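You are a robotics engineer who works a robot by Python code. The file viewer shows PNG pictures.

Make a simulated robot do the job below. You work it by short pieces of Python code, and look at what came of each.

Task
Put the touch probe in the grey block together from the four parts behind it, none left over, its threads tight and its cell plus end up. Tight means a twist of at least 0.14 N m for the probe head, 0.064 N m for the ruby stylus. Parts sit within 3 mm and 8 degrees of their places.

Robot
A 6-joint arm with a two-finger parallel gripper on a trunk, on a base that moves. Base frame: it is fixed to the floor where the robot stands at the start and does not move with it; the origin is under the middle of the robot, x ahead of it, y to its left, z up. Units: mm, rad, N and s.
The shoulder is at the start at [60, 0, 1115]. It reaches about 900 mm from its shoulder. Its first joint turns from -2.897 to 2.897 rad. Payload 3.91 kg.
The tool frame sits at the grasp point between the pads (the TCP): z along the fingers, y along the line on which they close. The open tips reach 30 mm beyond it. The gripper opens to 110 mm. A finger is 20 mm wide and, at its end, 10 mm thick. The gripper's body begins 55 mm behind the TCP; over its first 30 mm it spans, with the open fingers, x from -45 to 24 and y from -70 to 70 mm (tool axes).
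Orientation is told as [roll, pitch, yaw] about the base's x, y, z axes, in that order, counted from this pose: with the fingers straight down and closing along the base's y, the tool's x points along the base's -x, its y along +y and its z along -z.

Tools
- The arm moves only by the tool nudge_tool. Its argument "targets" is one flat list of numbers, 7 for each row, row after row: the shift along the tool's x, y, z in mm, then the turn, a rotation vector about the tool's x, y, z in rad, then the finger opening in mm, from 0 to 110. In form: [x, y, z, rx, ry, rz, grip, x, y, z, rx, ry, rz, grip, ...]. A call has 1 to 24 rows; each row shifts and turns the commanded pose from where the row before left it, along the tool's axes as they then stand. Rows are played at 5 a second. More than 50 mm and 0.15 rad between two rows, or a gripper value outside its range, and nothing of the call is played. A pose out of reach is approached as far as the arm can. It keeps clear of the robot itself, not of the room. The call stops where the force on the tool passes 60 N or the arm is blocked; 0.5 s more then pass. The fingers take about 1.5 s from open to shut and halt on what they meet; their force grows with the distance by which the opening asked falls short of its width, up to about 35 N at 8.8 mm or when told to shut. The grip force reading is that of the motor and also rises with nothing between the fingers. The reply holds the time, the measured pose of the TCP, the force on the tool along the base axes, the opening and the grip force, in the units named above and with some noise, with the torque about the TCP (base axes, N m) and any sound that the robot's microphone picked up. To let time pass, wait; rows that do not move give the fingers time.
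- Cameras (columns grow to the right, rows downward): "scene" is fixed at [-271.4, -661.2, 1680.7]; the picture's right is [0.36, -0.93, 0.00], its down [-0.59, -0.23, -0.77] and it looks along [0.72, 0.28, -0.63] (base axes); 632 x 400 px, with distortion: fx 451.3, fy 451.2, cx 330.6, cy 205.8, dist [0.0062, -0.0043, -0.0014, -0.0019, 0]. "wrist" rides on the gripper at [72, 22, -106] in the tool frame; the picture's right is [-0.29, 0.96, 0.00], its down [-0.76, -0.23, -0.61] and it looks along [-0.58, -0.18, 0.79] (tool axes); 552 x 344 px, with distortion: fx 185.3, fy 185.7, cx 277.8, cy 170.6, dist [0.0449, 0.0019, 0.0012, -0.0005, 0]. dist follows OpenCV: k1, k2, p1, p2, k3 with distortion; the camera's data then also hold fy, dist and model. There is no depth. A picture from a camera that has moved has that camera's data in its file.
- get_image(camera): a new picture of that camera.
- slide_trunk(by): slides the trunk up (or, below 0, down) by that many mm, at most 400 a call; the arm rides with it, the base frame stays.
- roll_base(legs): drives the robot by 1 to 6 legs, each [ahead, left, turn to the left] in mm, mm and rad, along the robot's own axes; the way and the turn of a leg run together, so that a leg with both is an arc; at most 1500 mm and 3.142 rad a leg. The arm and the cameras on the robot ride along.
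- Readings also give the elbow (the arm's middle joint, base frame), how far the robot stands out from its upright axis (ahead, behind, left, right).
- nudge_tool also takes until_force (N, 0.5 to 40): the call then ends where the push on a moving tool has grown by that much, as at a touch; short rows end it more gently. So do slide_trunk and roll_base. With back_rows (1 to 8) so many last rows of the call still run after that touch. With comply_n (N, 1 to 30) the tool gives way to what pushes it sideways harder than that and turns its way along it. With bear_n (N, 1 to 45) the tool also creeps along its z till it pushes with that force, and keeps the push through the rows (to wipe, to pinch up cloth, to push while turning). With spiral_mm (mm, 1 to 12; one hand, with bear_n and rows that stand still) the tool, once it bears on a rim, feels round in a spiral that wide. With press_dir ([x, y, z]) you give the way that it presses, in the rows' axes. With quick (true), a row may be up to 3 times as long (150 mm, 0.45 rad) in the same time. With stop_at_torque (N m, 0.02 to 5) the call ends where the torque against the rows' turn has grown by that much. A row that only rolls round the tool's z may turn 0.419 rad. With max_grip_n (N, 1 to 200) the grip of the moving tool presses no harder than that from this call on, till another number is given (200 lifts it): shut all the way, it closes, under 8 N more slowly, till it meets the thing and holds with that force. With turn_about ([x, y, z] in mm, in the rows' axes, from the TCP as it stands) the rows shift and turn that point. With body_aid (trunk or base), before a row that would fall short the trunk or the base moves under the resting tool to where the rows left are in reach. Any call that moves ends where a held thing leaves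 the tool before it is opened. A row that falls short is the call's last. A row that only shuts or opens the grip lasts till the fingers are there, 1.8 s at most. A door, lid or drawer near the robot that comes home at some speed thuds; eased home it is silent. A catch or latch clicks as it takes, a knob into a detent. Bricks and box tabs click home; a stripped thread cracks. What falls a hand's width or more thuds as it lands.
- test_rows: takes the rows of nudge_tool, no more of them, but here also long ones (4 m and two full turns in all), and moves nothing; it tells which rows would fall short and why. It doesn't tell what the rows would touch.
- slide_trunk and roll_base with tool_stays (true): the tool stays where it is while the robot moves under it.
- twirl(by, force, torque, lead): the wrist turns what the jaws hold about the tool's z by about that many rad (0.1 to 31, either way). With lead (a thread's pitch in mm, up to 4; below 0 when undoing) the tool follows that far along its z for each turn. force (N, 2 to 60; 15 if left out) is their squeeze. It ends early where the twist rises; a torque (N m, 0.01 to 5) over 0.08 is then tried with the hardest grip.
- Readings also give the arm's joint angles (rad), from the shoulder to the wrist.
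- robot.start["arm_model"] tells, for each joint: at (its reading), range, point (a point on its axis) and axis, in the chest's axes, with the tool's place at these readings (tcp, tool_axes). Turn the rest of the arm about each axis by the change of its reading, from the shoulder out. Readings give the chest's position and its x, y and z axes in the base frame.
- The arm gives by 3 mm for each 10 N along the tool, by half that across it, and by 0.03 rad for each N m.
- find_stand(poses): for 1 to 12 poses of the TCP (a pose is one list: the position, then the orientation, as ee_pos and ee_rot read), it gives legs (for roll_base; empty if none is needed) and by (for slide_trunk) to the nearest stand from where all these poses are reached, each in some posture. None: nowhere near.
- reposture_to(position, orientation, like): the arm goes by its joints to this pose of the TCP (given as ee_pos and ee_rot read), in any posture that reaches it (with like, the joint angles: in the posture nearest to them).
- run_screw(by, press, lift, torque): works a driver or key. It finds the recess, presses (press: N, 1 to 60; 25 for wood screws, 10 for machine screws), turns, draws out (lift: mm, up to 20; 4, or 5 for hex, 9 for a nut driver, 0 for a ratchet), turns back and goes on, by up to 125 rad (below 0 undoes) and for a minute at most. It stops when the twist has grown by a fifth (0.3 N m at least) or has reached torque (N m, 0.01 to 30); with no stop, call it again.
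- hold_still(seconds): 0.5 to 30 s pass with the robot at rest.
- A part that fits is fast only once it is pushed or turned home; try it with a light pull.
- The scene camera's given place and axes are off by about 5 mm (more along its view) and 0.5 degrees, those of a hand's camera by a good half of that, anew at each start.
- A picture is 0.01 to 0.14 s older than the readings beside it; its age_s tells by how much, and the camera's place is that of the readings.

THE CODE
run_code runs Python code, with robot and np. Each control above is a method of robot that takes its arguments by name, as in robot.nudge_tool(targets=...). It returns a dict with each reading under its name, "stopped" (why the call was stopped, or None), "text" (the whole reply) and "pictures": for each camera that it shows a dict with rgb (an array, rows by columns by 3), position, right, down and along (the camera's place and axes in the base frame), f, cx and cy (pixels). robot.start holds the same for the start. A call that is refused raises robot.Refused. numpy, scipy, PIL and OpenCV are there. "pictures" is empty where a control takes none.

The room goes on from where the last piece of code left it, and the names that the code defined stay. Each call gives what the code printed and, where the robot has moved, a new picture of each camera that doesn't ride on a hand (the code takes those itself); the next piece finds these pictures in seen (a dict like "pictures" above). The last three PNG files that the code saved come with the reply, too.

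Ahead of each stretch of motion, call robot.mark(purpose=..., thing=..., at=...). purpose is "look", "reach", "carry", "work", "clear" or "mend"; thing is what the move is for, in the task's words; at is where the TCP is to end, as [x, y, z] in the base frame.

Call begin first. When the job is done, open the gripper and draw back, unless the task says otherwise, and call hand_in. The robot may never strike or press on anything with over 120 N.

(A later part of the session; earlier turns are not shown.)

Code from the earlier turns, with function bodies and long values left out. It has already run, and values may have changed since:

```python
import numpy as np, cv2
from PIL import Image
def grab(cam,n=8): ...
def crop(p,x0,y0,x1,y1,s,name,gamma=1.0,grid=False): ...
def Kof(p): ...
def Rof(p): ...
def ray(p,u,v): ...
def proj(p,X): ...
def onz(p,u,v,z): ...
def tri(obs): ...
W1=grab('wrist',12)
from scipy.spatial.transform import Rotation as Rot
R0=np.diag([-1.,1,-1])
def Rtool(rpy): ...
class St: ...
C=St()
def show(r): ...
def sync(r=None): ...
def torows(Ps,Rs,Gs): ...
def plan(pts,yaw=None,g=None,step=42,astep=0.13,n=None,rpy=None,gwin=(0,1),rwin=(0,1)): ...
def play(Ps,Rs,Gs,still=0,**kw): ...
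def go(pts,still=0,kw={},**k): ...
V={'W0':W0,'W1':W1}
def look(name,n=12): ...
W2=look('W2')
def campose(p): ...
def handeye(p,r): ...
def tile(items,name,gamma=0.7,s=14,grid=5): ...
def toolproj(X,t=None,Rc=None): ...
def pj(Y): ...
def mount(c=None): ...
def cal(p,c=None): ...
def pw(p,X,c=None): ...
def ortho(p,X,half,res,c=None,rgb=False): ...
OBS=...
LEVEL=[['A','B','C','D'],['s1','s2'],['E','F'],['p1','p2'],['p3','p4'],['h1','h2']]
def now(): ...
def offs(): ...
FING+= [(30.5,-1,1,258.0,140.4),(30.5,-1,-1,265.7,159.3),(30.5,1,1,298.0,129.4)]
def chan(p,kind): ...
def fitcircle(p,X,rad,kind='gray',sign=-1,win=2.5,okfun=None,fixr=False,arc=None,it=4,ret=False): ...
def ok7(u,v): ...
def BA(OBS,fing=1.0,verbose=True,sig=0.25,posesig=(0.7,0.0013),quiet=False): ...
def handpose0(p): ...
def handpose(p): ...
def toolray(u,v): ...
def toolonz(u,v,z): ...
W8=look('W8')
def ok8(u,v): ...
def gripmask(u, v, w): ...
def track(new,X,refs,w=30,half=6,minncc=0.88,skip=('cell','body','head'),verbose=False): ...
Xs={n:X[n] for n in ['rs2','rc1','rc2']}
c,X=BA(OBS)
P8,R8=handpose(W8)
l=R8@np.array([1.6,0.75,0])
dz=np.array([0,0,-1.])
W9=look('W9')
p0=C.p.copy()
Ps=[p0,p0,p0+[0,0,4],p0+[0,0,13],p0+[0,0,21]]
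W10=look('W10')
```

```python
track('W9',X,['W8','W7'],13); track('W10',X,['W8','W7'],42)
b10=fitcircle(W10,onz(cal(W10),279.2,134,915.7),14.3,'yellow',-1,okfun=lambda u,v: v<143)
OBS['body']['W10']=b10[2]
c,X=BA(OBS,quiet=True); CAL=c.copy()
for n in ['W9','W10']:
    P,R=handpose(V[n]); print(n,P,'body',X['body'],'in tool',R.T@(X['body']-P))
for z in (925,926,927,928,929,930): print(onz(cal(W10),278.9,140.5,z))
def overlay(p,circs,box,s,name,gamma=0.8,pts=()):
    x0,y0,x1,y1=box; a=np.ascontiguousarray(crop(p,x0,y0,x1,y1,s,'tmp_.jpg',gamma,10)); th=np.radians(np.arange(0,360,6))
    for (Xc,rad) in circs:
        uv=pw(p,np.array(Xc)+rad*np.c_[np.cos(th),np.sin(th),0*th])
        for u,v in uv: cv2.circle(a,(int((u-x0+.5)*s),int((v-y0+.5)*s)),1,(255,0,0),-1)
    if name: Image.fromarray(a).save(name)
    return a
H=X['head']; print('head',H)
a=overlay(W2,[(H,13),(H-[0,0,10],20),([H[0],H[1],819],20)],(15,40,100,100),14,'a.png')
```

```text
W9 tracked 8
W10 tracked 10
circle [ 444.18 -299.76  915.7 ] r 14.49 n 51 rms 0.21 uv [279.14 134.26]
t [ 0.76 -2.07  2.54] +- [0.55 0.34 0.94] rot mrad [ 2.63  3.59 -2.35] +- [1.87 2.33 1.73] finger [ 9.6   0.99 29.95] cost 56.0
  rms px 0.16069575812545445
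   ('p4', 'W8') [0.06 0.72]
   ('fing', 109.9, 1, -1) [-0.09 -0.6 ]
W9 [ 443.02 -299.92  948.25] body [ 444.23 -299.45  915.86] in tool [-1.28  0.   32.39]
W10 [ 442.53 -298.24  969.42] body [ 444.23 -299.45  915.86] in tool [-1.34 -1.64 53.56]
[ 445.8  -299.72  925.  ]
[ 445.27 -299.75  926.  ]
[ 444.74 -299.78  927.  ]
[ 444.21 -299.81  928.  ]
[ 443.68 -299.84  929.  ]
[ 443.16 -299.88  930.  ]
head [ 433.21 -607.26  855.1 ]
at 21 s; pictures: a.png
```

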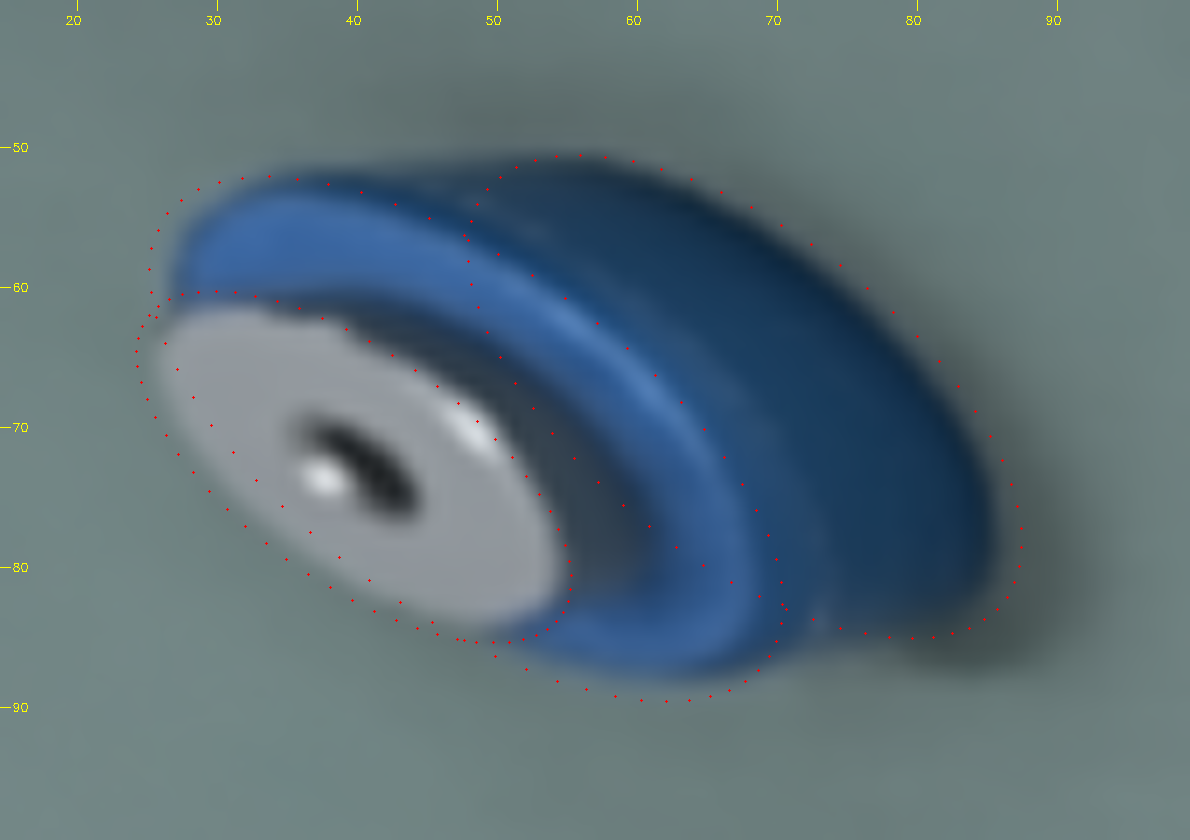

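```python
robot.mark(purpose='reach',thing='probe head',at=[433,-607,897])
r=go([[442,-350,976],[436,-540,945],[434,-607.3,896.5]],yaw=-0.25,g=58,step=40,still=2)
W11=look('W11'); print(handpose(W11)[0])
crop(W11,0,0,552,344,3,'a.png',0.8,20)
crop(W11,225,85,335,185,11,'b.png',0.8,5)
```

```text
{'stopped': None, 't': 24.0, 'ee_pos': [432.0, -609.0, 896.1], 'ee_rot': [0.0, 0.001, -0.249], 'force': [0.7, 0.5, 0.6], 'ft_torque': [0.04, 0.01, 0.01], 'width': 57.3, 'finger_force': 0.1, 'joint angles': [-0.274, 0.682, 0.0, 1.998, 0.002, 0.461, 0.503]}
  >> ['mean force: [0.12, -0.34, -0.19]', "joints allow a turn about the tool's z of: [2.443, -3.491]"]
  cmd [434.0, -607.3, 896.5] meas-cmd [-2.0, -1.7, -0.4] rot err [0.0002, 0.001, 0.001]
[ 432.45 -608.48  896.26]
at 24 s; pictures: scene, a.png, b.png
```

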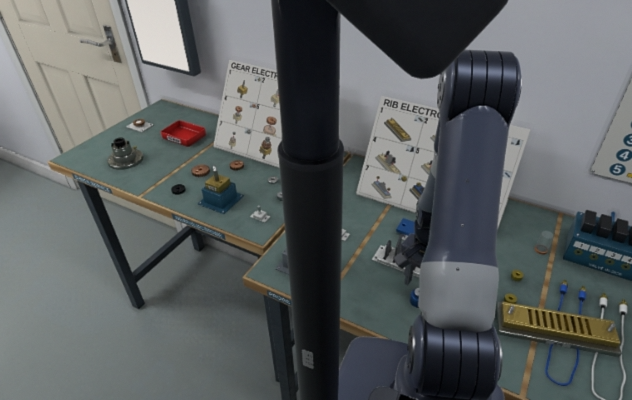

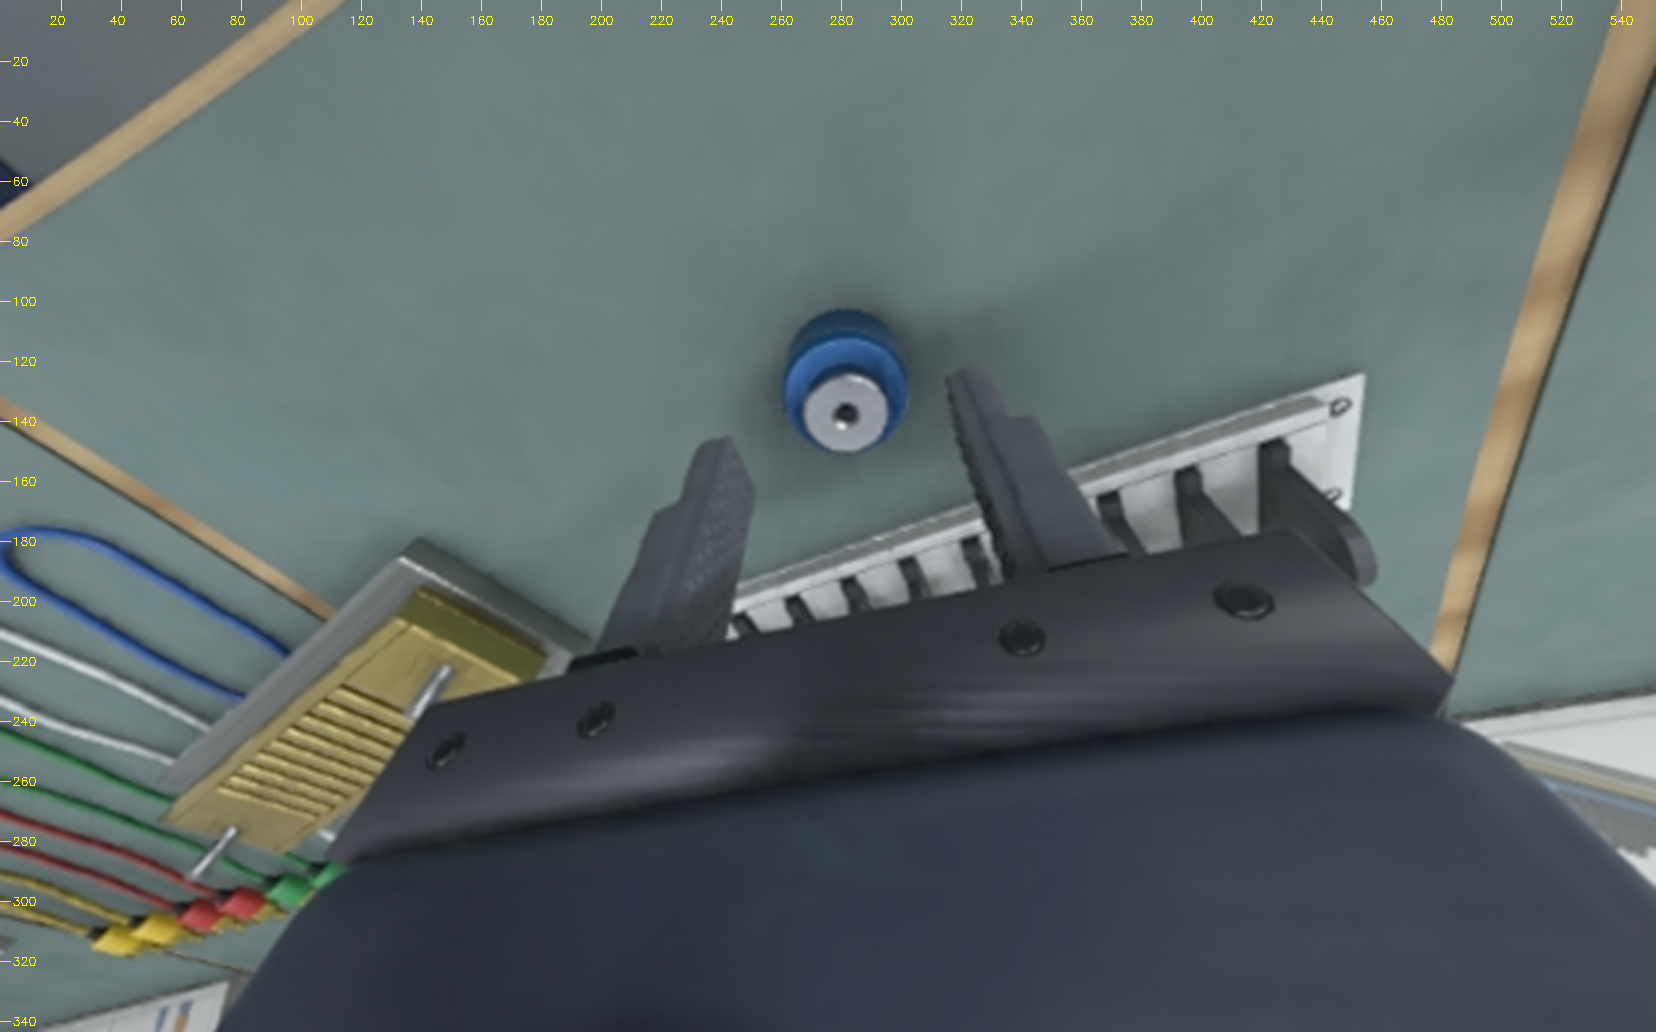

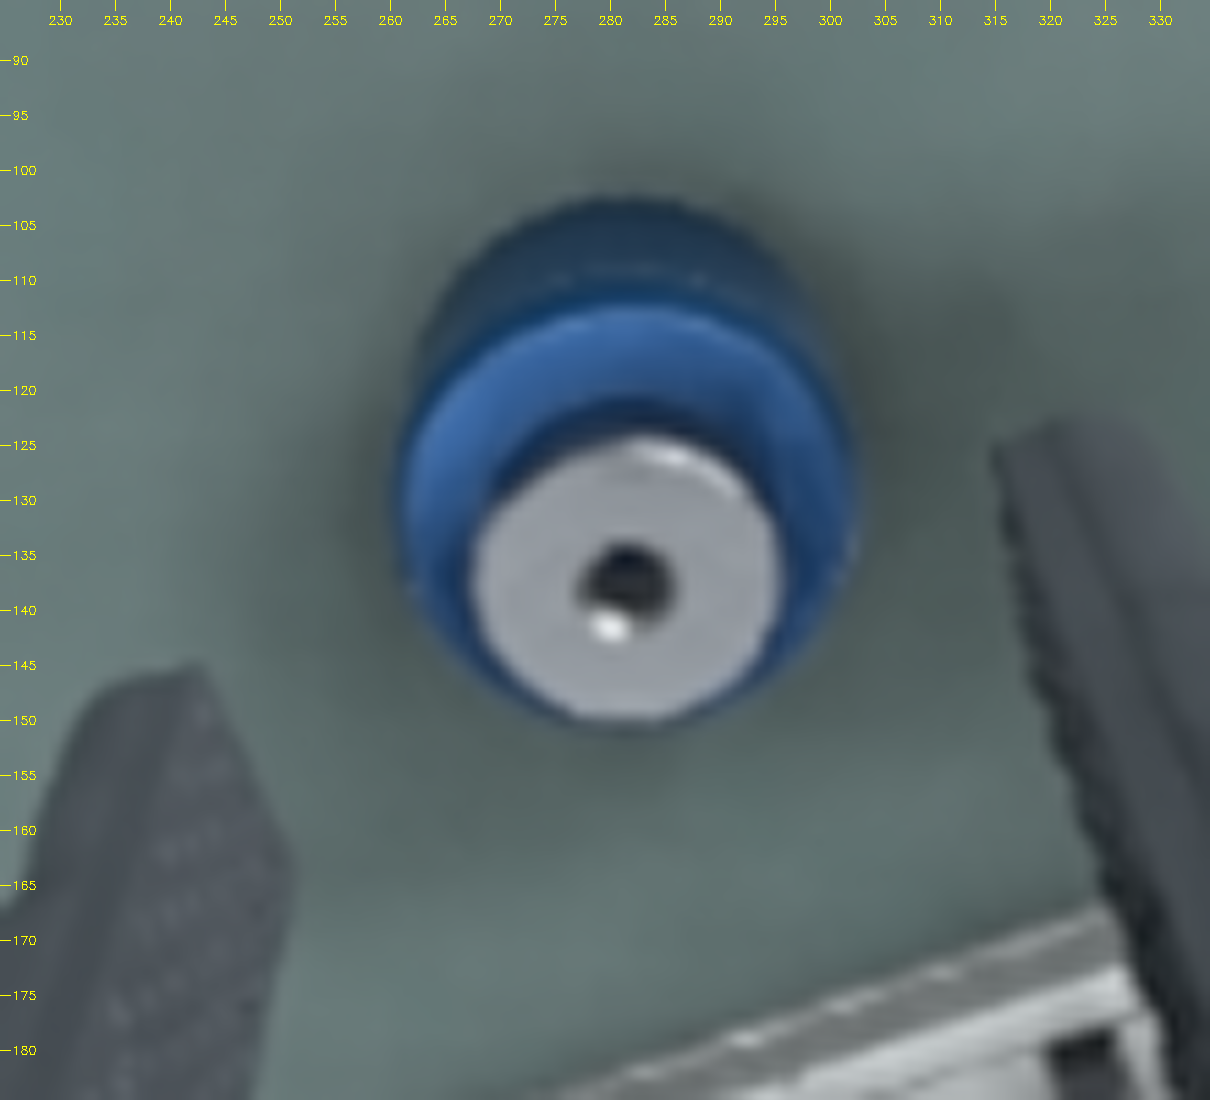

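```python
def chan(p,kind):
    a=p['rgb']
    if kind=='yellow': return (a[...,0]+a[...,1])/2-a[...,2]
    if kind=='blue': return a[...,2]-a[...,0]
    if kind=='red': return a[...,0]-a[...,1]
    if kind=='green': return a[...,1]-a[...,0]
    if kind=='R': return a[...,0]
    return a.mean(2)
h11=fitcircle(W11,onz(cal(W11),281.5,137.5,855),12,'R',-1)
h2_=fitcircle(W2,H,12,'R',-1); h1_=fitcircle(W1,H,12,'R',-1,win=4)
OBS['head']={'W1':h1_[2],'W2':h2_[2],'W11':h11[2]}
track('W11',X,['W7','W2'],58,verbose=True,half=9,minncc=0.85)
ims=tile([(W11,425,115,465,175),(W11,120,170,160,230),(W1,130,80,170,140)],'',gamma=0.9,s=14)
Image.fromarray(np.hstack(ims)).save('c.png')
```

```text
circle [ 431.92 -607.39  855.  ] r 11.94 n 72 rms 0.24 uv [281.61 137.82]
circle [ 432.88 -606.45  855.1 ] r 11.93 n 72 rms 0.32 uv [40.7  73.01]
circle [ 432.86 -606.98  855.1 ] r 11.53 n 72 rms 0.37 uv [218.48  79.83]
ribs W7 [-0.1   0.11] 0.59
rs2 W7 [ 1.74 -1.12] 0.81
rc1 W7 [ 0.08 -0.14] 0.97
W11 tracked 1
at 24 s; pictures: c.png
```

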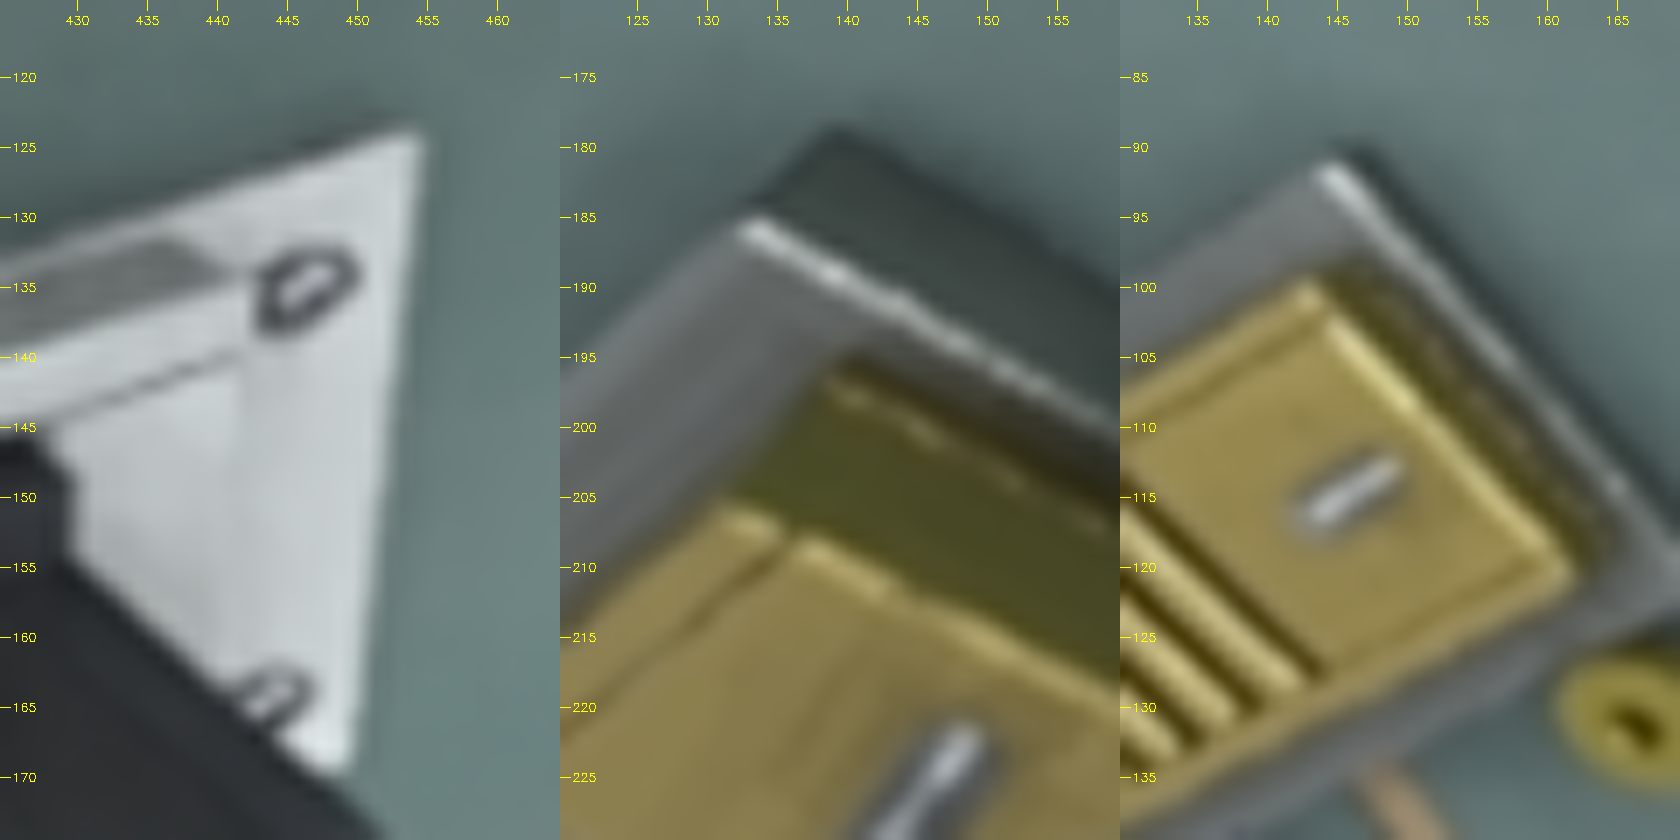

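```python
OBS['rs2']['W11']=(446.3,135.3); OBS['ribs']['W11']=(443.8,164.6); OBS['rc2']['W11']=(449.4,170.2)
OBS['gp']={'W11':(132.6,185.7),'W1':(144.1,91.3)}
FING+=[(57.6,-1,1,242.7,144.3),(57.6,-1,-1,251.4,163.0),(57.6,1,1,314.6,124.9)]
c,X=BA(OBS,quiet=True); CAL=c.copy()
P11,R11=handpose(W11); H=X['head']; print(P11,'head',H,'in tool',R11.T@(H-P11),'tilt',Rot.from_matrix(R11@R0).as_euler('xyz')*1e3)
hb=fitcircle(W11,[H[0],H[1],819],19,'R',1,arc=[(-60,60)],win=2.5,fixr=True)
hb=fitcircle(W11,[H[0],H[1],844],18,'blue',-1,win=2.5)
a=overlay(W11,[(H,12),([H[0],H[1],844],18),([H[0],H[1],839],19),([H[0],H[1],819],19)],(250,95,315,160),16,'a.png')
```

```text
t [ 0.56 -1.99  2.86] +- [0.53 0.3  0.91] rot mrad [ 3.19  3.61 -2.06] +- [1.56 2.2  1.47] finger [ 9.57  0.85 29.94] cost 61.8
  rms px 0.16867061451235454
   ('p4', 'W8') [0.06 0.71]
   ('rc2', 'W11') [-0.01 -0.84]
   ('fing', 109.9, 1, -1) [-0.12 -0.61]
[ 432.72 -608.56  896.18] head [ 432.96 -607.83  853.42] in tool [-0.1   0.86 42.76] tilt [  -2.05    1.19 -245.32]
circle [ 432.33 -607.67  819.  ] r 19.00 n 31 rms 0.16 uv [281.13 121.49]
circle [ 432.94 -607.79  844.  ] r 19.03 n 72 rms 0.34 uv [281.58 132.99]
at 24 s; pictures: a.png
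```

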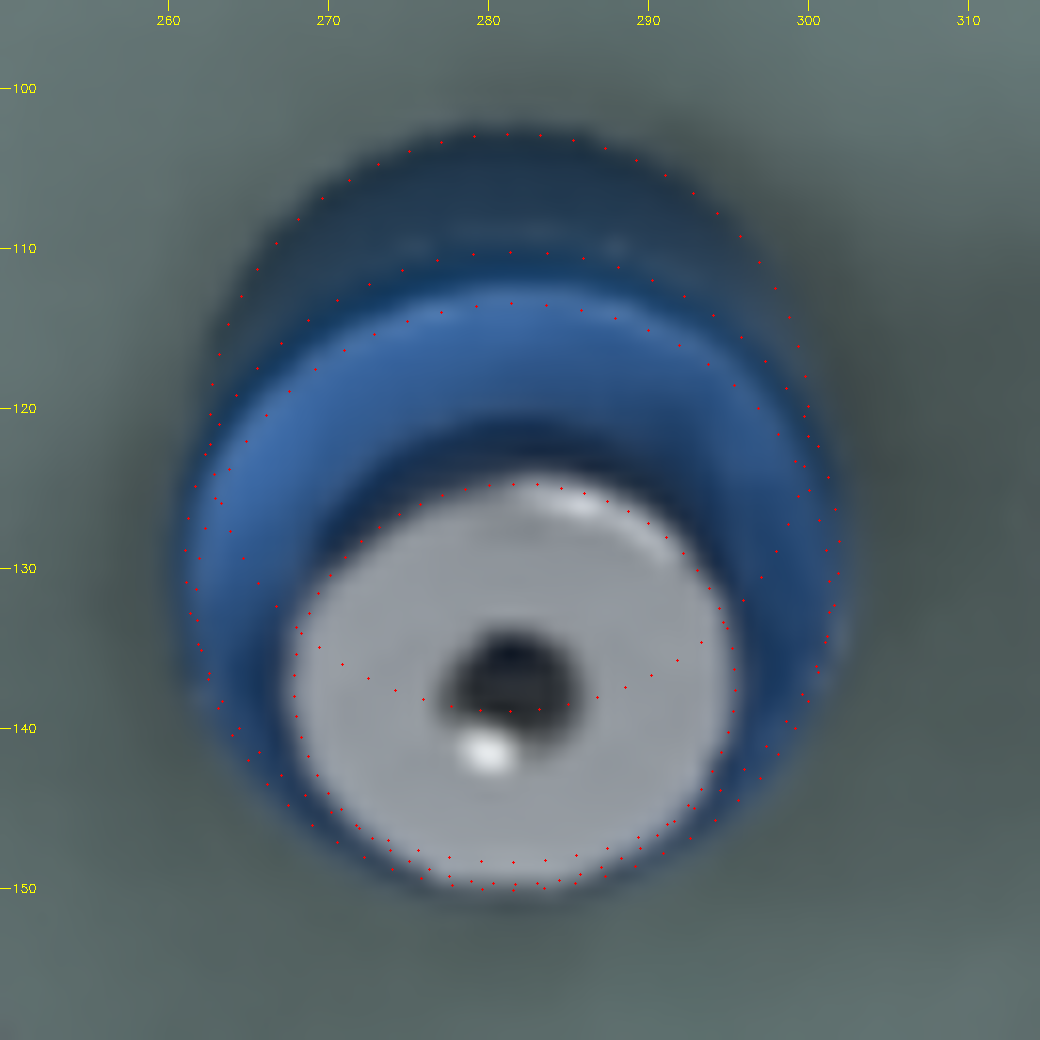

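```python
robot.mark(purpose='reach',thing='probe head',at=[433,-608,854])
r=go([[433.9,-607.2,854.3]],yaw=0.2,g=50,step=12,still=2)
W12=look('W12'); print(handpose(W12)[0])
h12=fitcircle(W12,H,12,'R',-1)
P,R=handpose(W12)
for z in (-0.5,0.5,1.5): print(toolonz(*h12[2],z))
crop(W12,0,0,552,344,3,'a.png',0.8,20)
crop(W12,225,105,335,205,11,'b.png',0.8,5)
```

```text
{'stopped': None, 't': 25.9, 'ee_pos': [433.4, -607.3, 854.6], 'ee_rot': [-0.001, 0.003, 0.208], 'force': [0.6, 0.1, 0.6], 'ft_torque': [0.0, 0.03, -0.02], 'width': 50.3, 'finger_force': 0.0, 'joint angles': [-0.279, 0.815, 0.0, 1.981, -0.005, 0.346, 0.059]}
  >> ['mean force: [0.21, 0.0, -0.2]', "joints allow a turn about the tool's z of: [2.967, -2.967]"]
  cmd [433.9, -607.2, 854.3] meas-cmd [-0.5, -0.1, 0.3] rot err [-0.0016, 0.0027, 0.008]
[ 432.95 -605.33  854.67]
circle [ 432.59 -606.18  853.42] r 12.14 n 72 rms 0.16 uv [279.92 165.59]
[ 1.74 -0.4  -0.5 ]
[ 1.05 -0.6   0.5 ]
[ 0.36 -0.8   1.5 ]
at 26 s; pictures: scene, a.png, b.png
```

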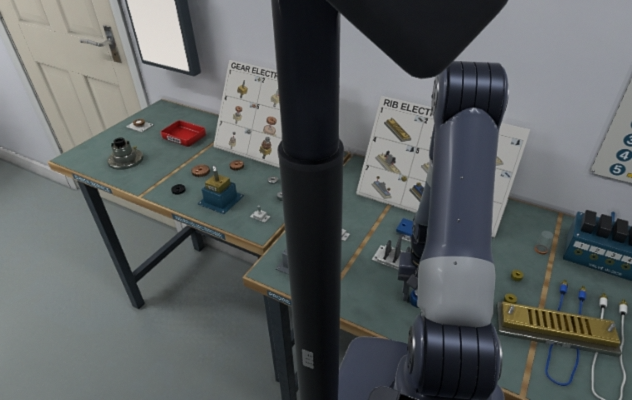

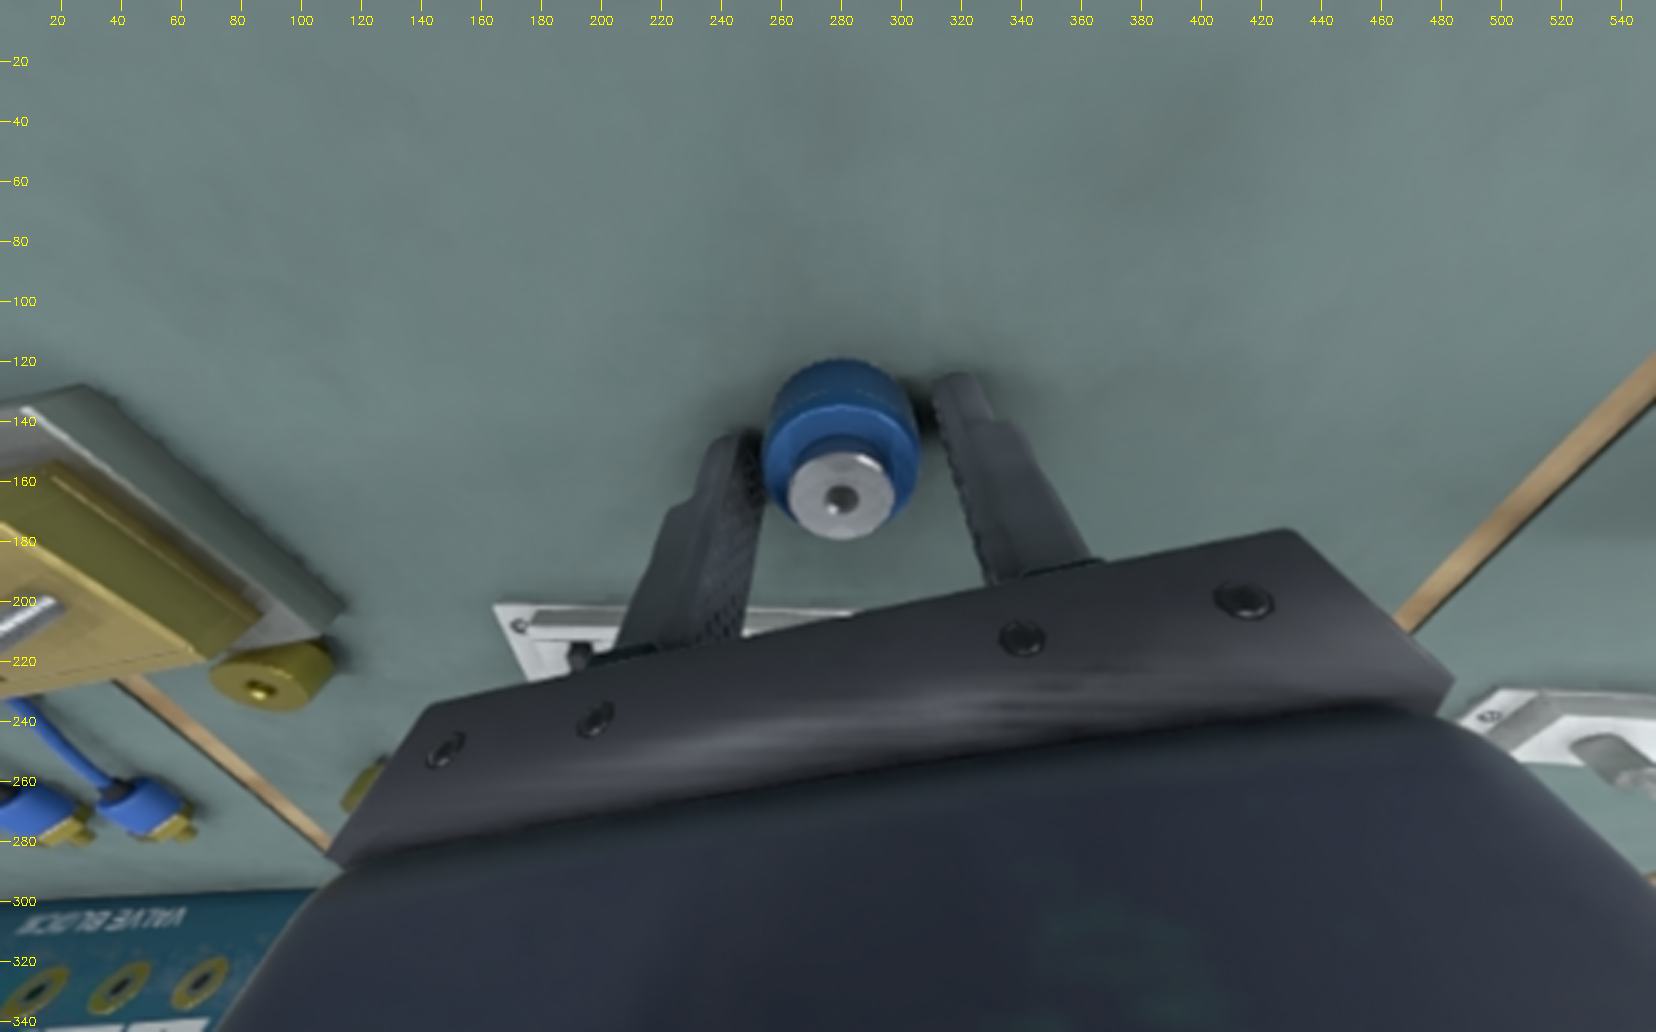

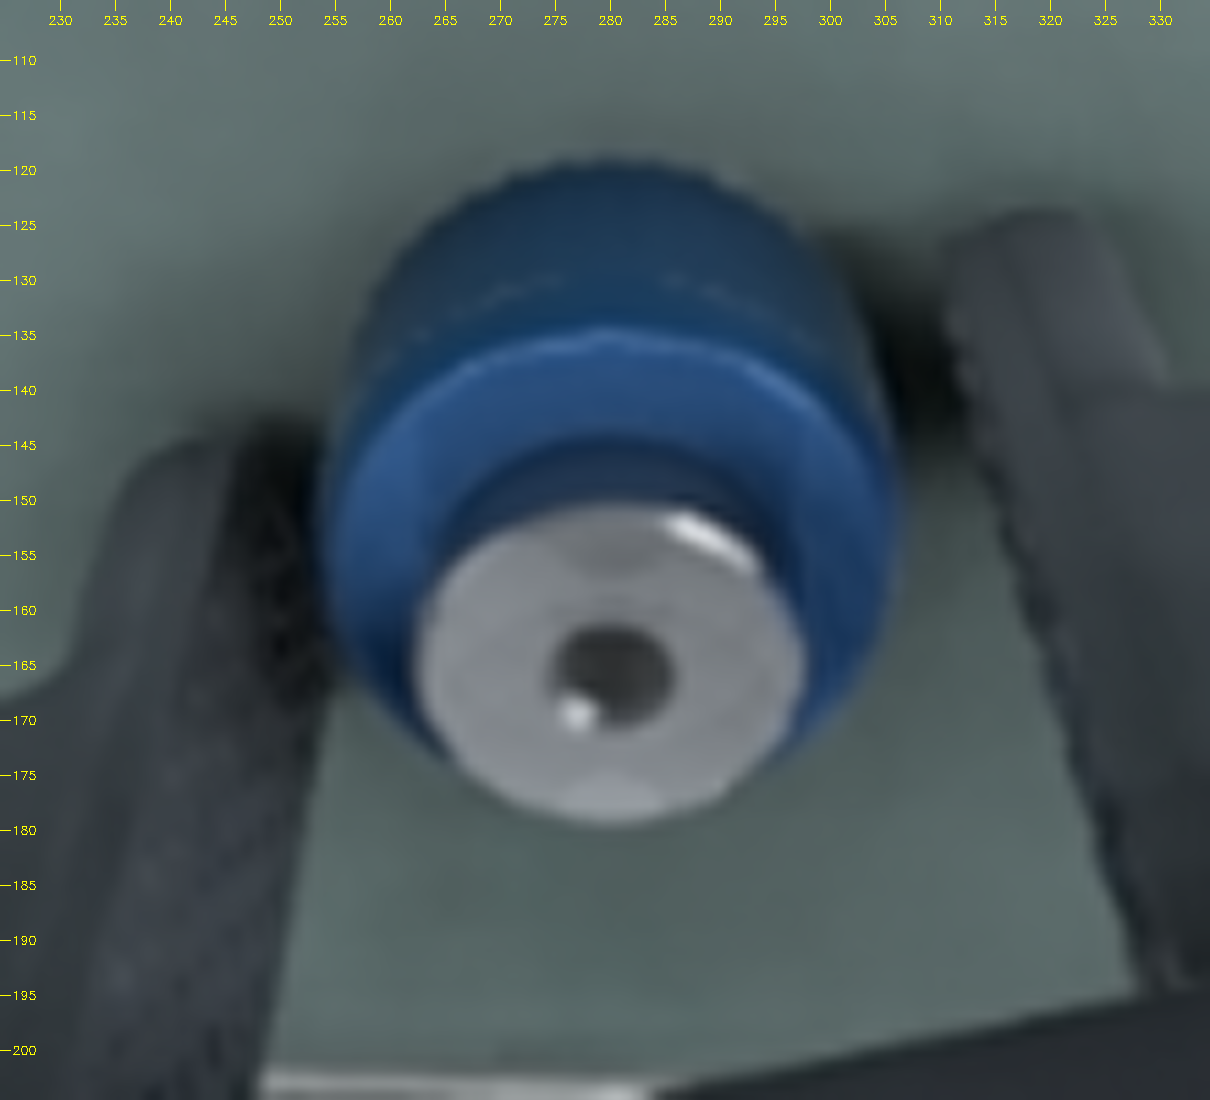

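```python
OBS['head']['W12']=h12[2]
ims=tile([(W12,0,120,40,160),(W12,155,190,195,230),(W12,480,220,520,260)],'',gamma=0.9,s=14)
ims2=tile([(W1,180,105,220,145),(W2,10,110,50,150),(W11,30,290,70,330)],'',gamma=0.9,s=14)
Image.fromarray(np.vstack([np.hstack(ims),np.hstack(ims2)])).save('c.png')
print(pw(W12,X['s1']),pw(W12,X['E']),pw(W12,X['gp']))
```

```text
[[494.05 238.71]] [[497.35 229.76]] [[  6.08 136.85]]
at 26 s; pictures: c.png
```

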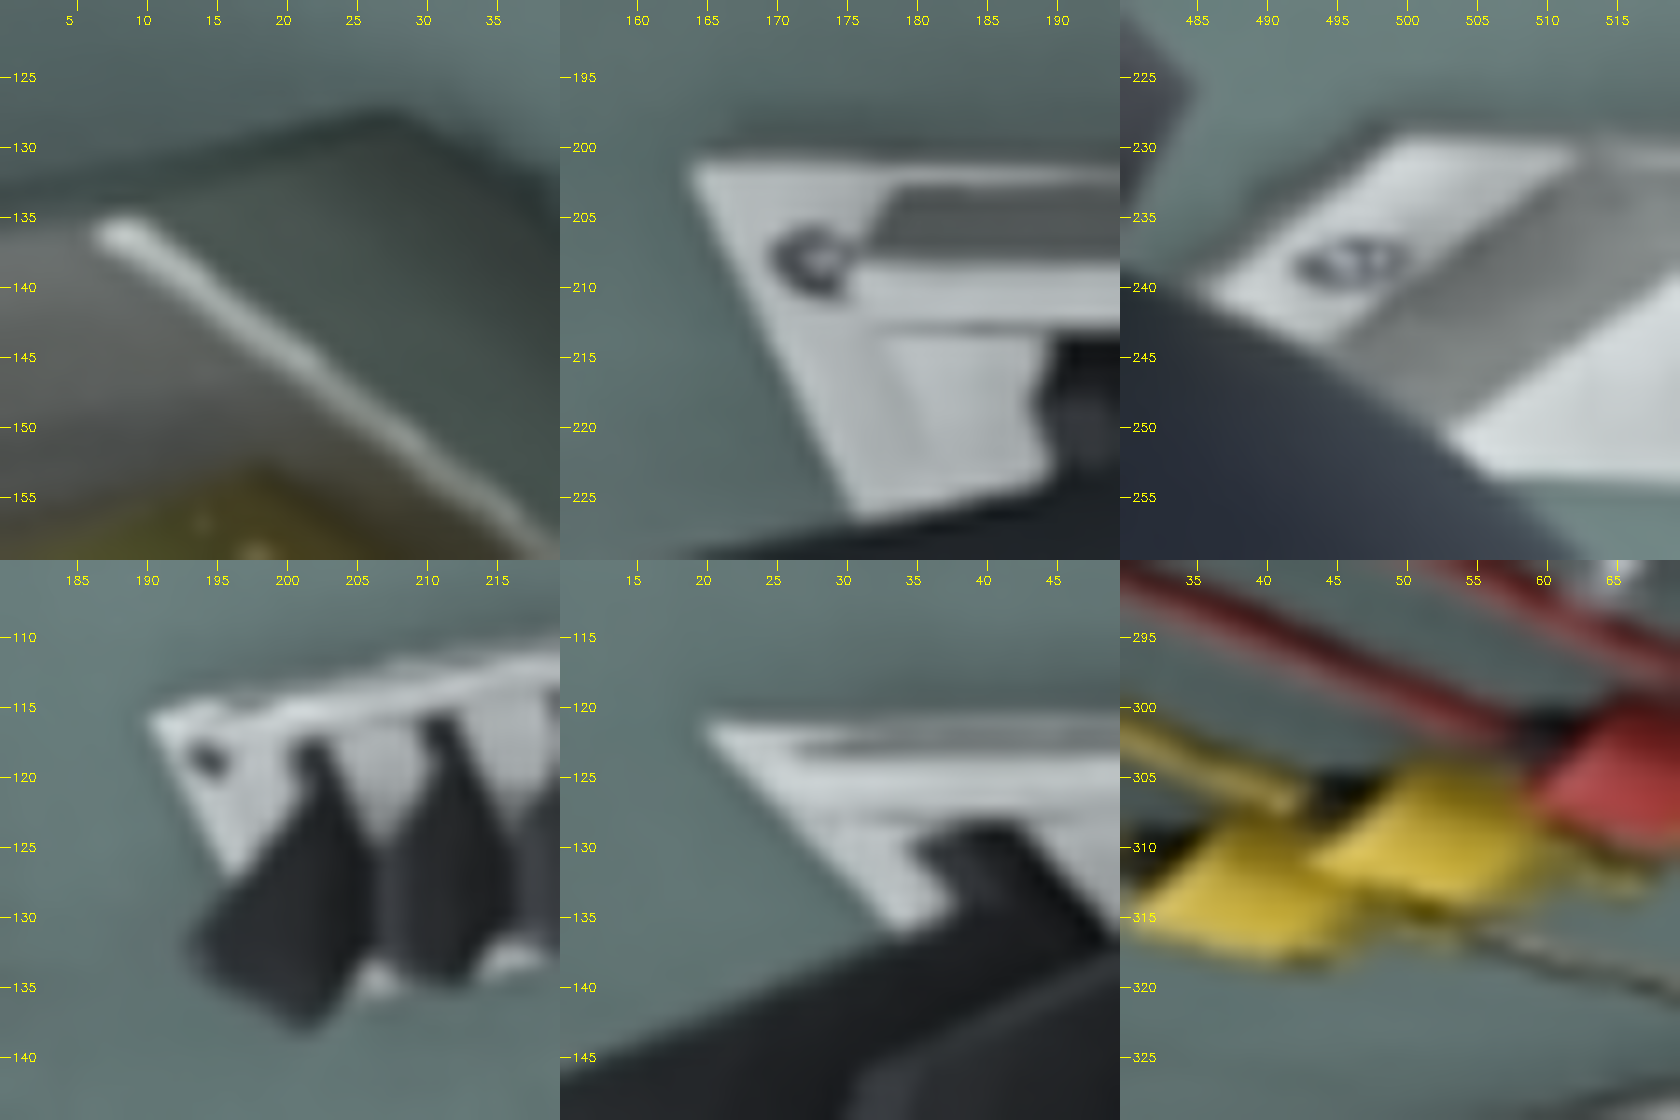

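```python
OBS['gp']['W12']=(7.4,135.8); OBS['s1']['W12']=(496,238.4); OBS['E']['W12']=(499.2,229.1)
OBS['rc3']={'W12':(163.3,201.0),'W1':(189.7,115.4),'W2':(19.3,121.0)}; OBS['rs3']={'W12':(172.8,208.3),'W1':(194.3,118.7)}
LEVEL+=[['rc1','rc2','rc3'],['rs2','rs3','ribs']]
c,X=BA(OBS,quiet=True); CAL=c.copy()
for n in ['W11','W12']:
    P,R=handpose(V[n]); H=X['head']; print(P,'head',H,'in tool',R.T@(H-P),'tilt',Rot.from_matrix(R@R0).as_euler('xyz')*1e3)
print(X['body'],X['rc3'],X['E'])
```

```text
t [ 0.45 -2.01  2.73] +- [0.51 0.25 0.91] rot mrad [ 2.77  4.57 -1.62] +- [1.29 2.   1.34] finger [ 9.56  0.87 29.94] cost 65.3
  rms px 0.16666646886939623
   ('p4', 'W8') [0.06 0.7 ]
   ('rc2', 'W11') [-0.09 -0.85]
   ('fing', 109.9, 1, -1) [-0.13 -0.66]
[ 432.6  -608.15  896.16] head [ 432.59 -607.23  853.98] in tool [ 0.17  0.97 42.18] tilt [  -2.02    1.43 -245.58]
[ 433.4  -606.38  854.53] head [ 432.59 -607.23  853.98] in tool [ 0.97 -0.66  0.56] tilt [ -3.2    0.04 207.5 ]
[ 444.2  -299.34  915.94] [ 490.27 -732.79  822.01] [ 560.9  -375.6   822.12]
at 26 s; pictures: none, as the robot has not moved
```

```python
P,R=handpose(W12); p1=C.p+R@np.array([0.8,-0.6,0])
r=play([p1,p1,p1],[C.R]*3,[45,41,0],still=1,max_grip_n=30)
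W13=look('W13'); 
h13=fitcircle(W13,H,12.1,'R',-1)
for z in (-0.5,0.5,1.5): print(toolonz(*h13[2],z))
crop(W13,225,105,335,205,11,'b.png',0.8,5)
```

```text
{'stopped': None, 't': 27.5, 'ee_pos': [433.0, -608.2, 856.1], 'ee_rot': [0.002, -0.001, 0.202], 'force': [0.6, -0.6, 0.5], 'ft_torque': [0.02, -0.01, 0.01], 'width': 38.8, 'finger_force': 27.6, 'joint angles': [-0.274, 0.813, 0.0, 1.986, 0.009, 0.342, 0.045]}
  >> ['mean force: [0.04, 0.04, 0.25]', "joints allow a turn about the tool's z of: [2.967, -2.967]"]
  cmd [433.24, -607.95, 854.3] meas-cmd [-0.24, -0.25, 1.8] rot err [0.0022, -0.0006, 0.002]
circle [ 431.12 -607.86  853.98] r 12.07 n 72 rms 0.18 uv [281.17 165.98]
[ 1.13  0.3  -0.5 ]
[0.44 0.11 0.5 ]
[-0.26 -0.08  1.5 ]
at 28 s; pictures: scene, b.png
```

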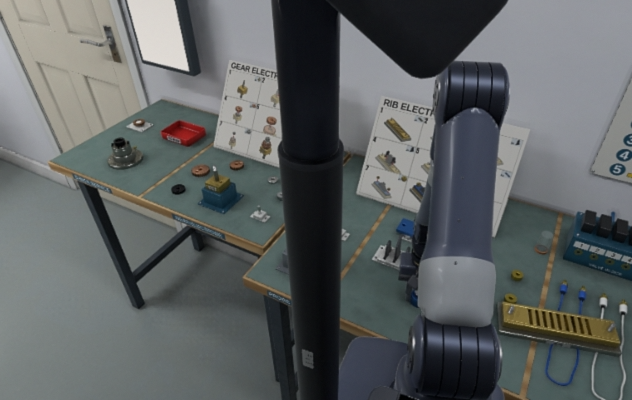

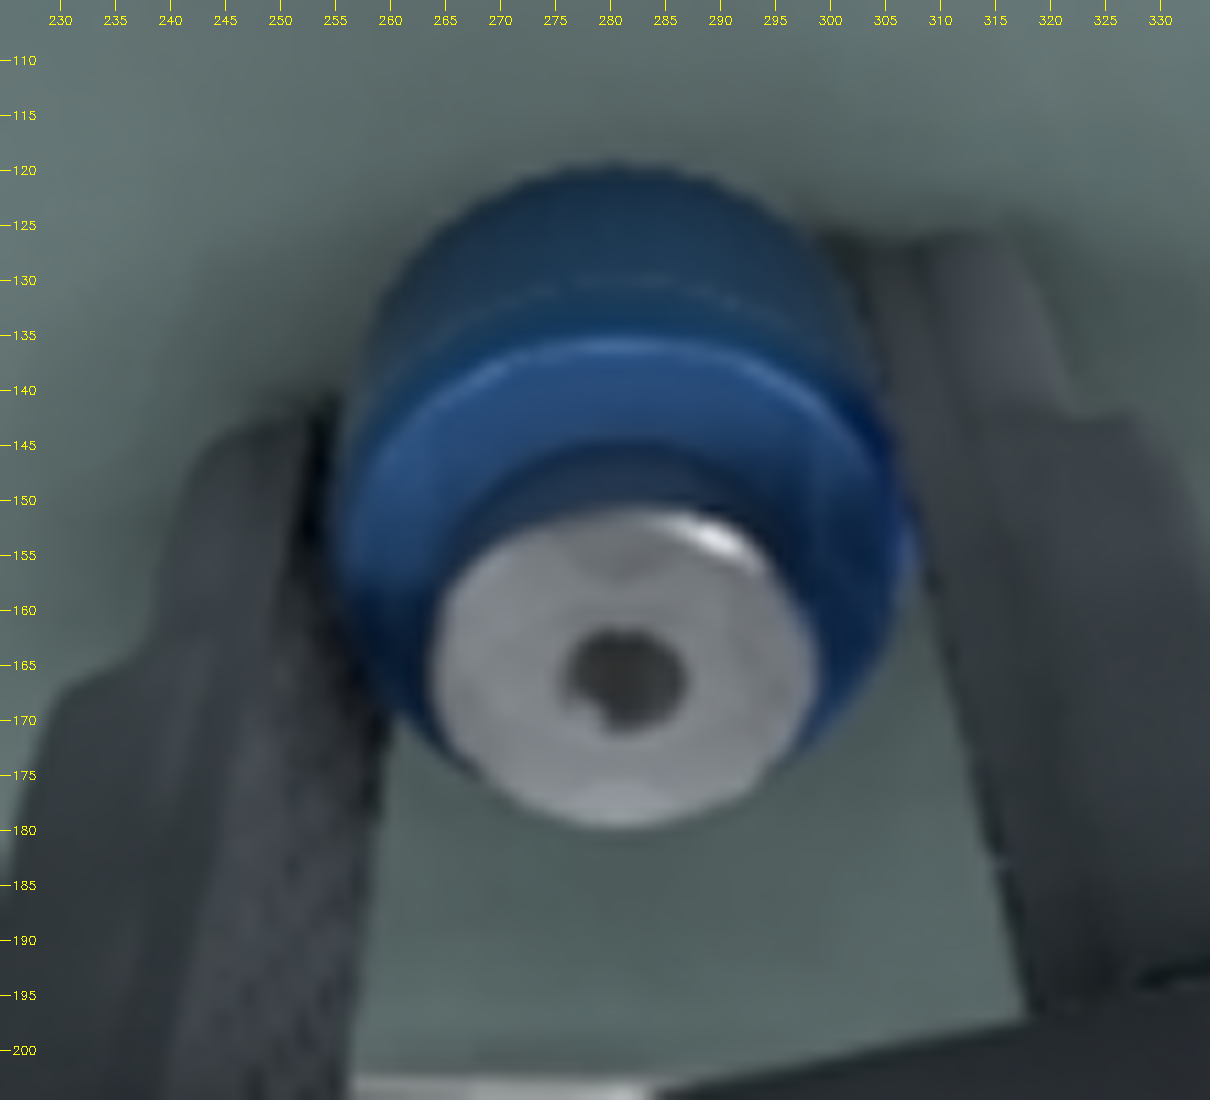

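```python
robot.mark(purpose='carry',thing='probe head',at=[444,-299,975])
p0=C.p.copy()
r=go([p0+[0,3,35],[437,-520,962],[442,-370,986],[445,-299.4,975]],yaw=0.75,step=38,still=2,rwin=(0.1,1))
W14=look('W14'); print(handpose(W14)[0])
crop(W14,0,0,552,344,3,'a.png',0.8,20)
crop(W14,225,65,345,195,10,'b.png',0.7,5)
```

```text
{'stopped': None, 't': 30.6, 'ee_pos': [445.6, -299.5, 976.0], 'ee_rot': [0.006, -0.003, 0.75], 'force': [0.6, 0.2, -1.0], 'ft_torque': [-0.01, 0.01, -0.01], 'width': 38.8, 'finger_force': 27.4, 'joint angles': [-0.887, 0.812, 0.0, 1.321, 0.007, 1.004, 0.113]}
  >> ['mean force: [-0.27, 0.53, -0.83]', "joints allow a turn about the tool's z of: [2.793, -3.142]"]
  cmd [445.0, -299.4, 975.0] meas-cmd [0.6, -0.1, 1.0] rot err [0.0064, 0.0019, 0.0]
[ 443.38 -298.02  976.  ]
at 31 s; pictures: scene, a.png, b.png
```

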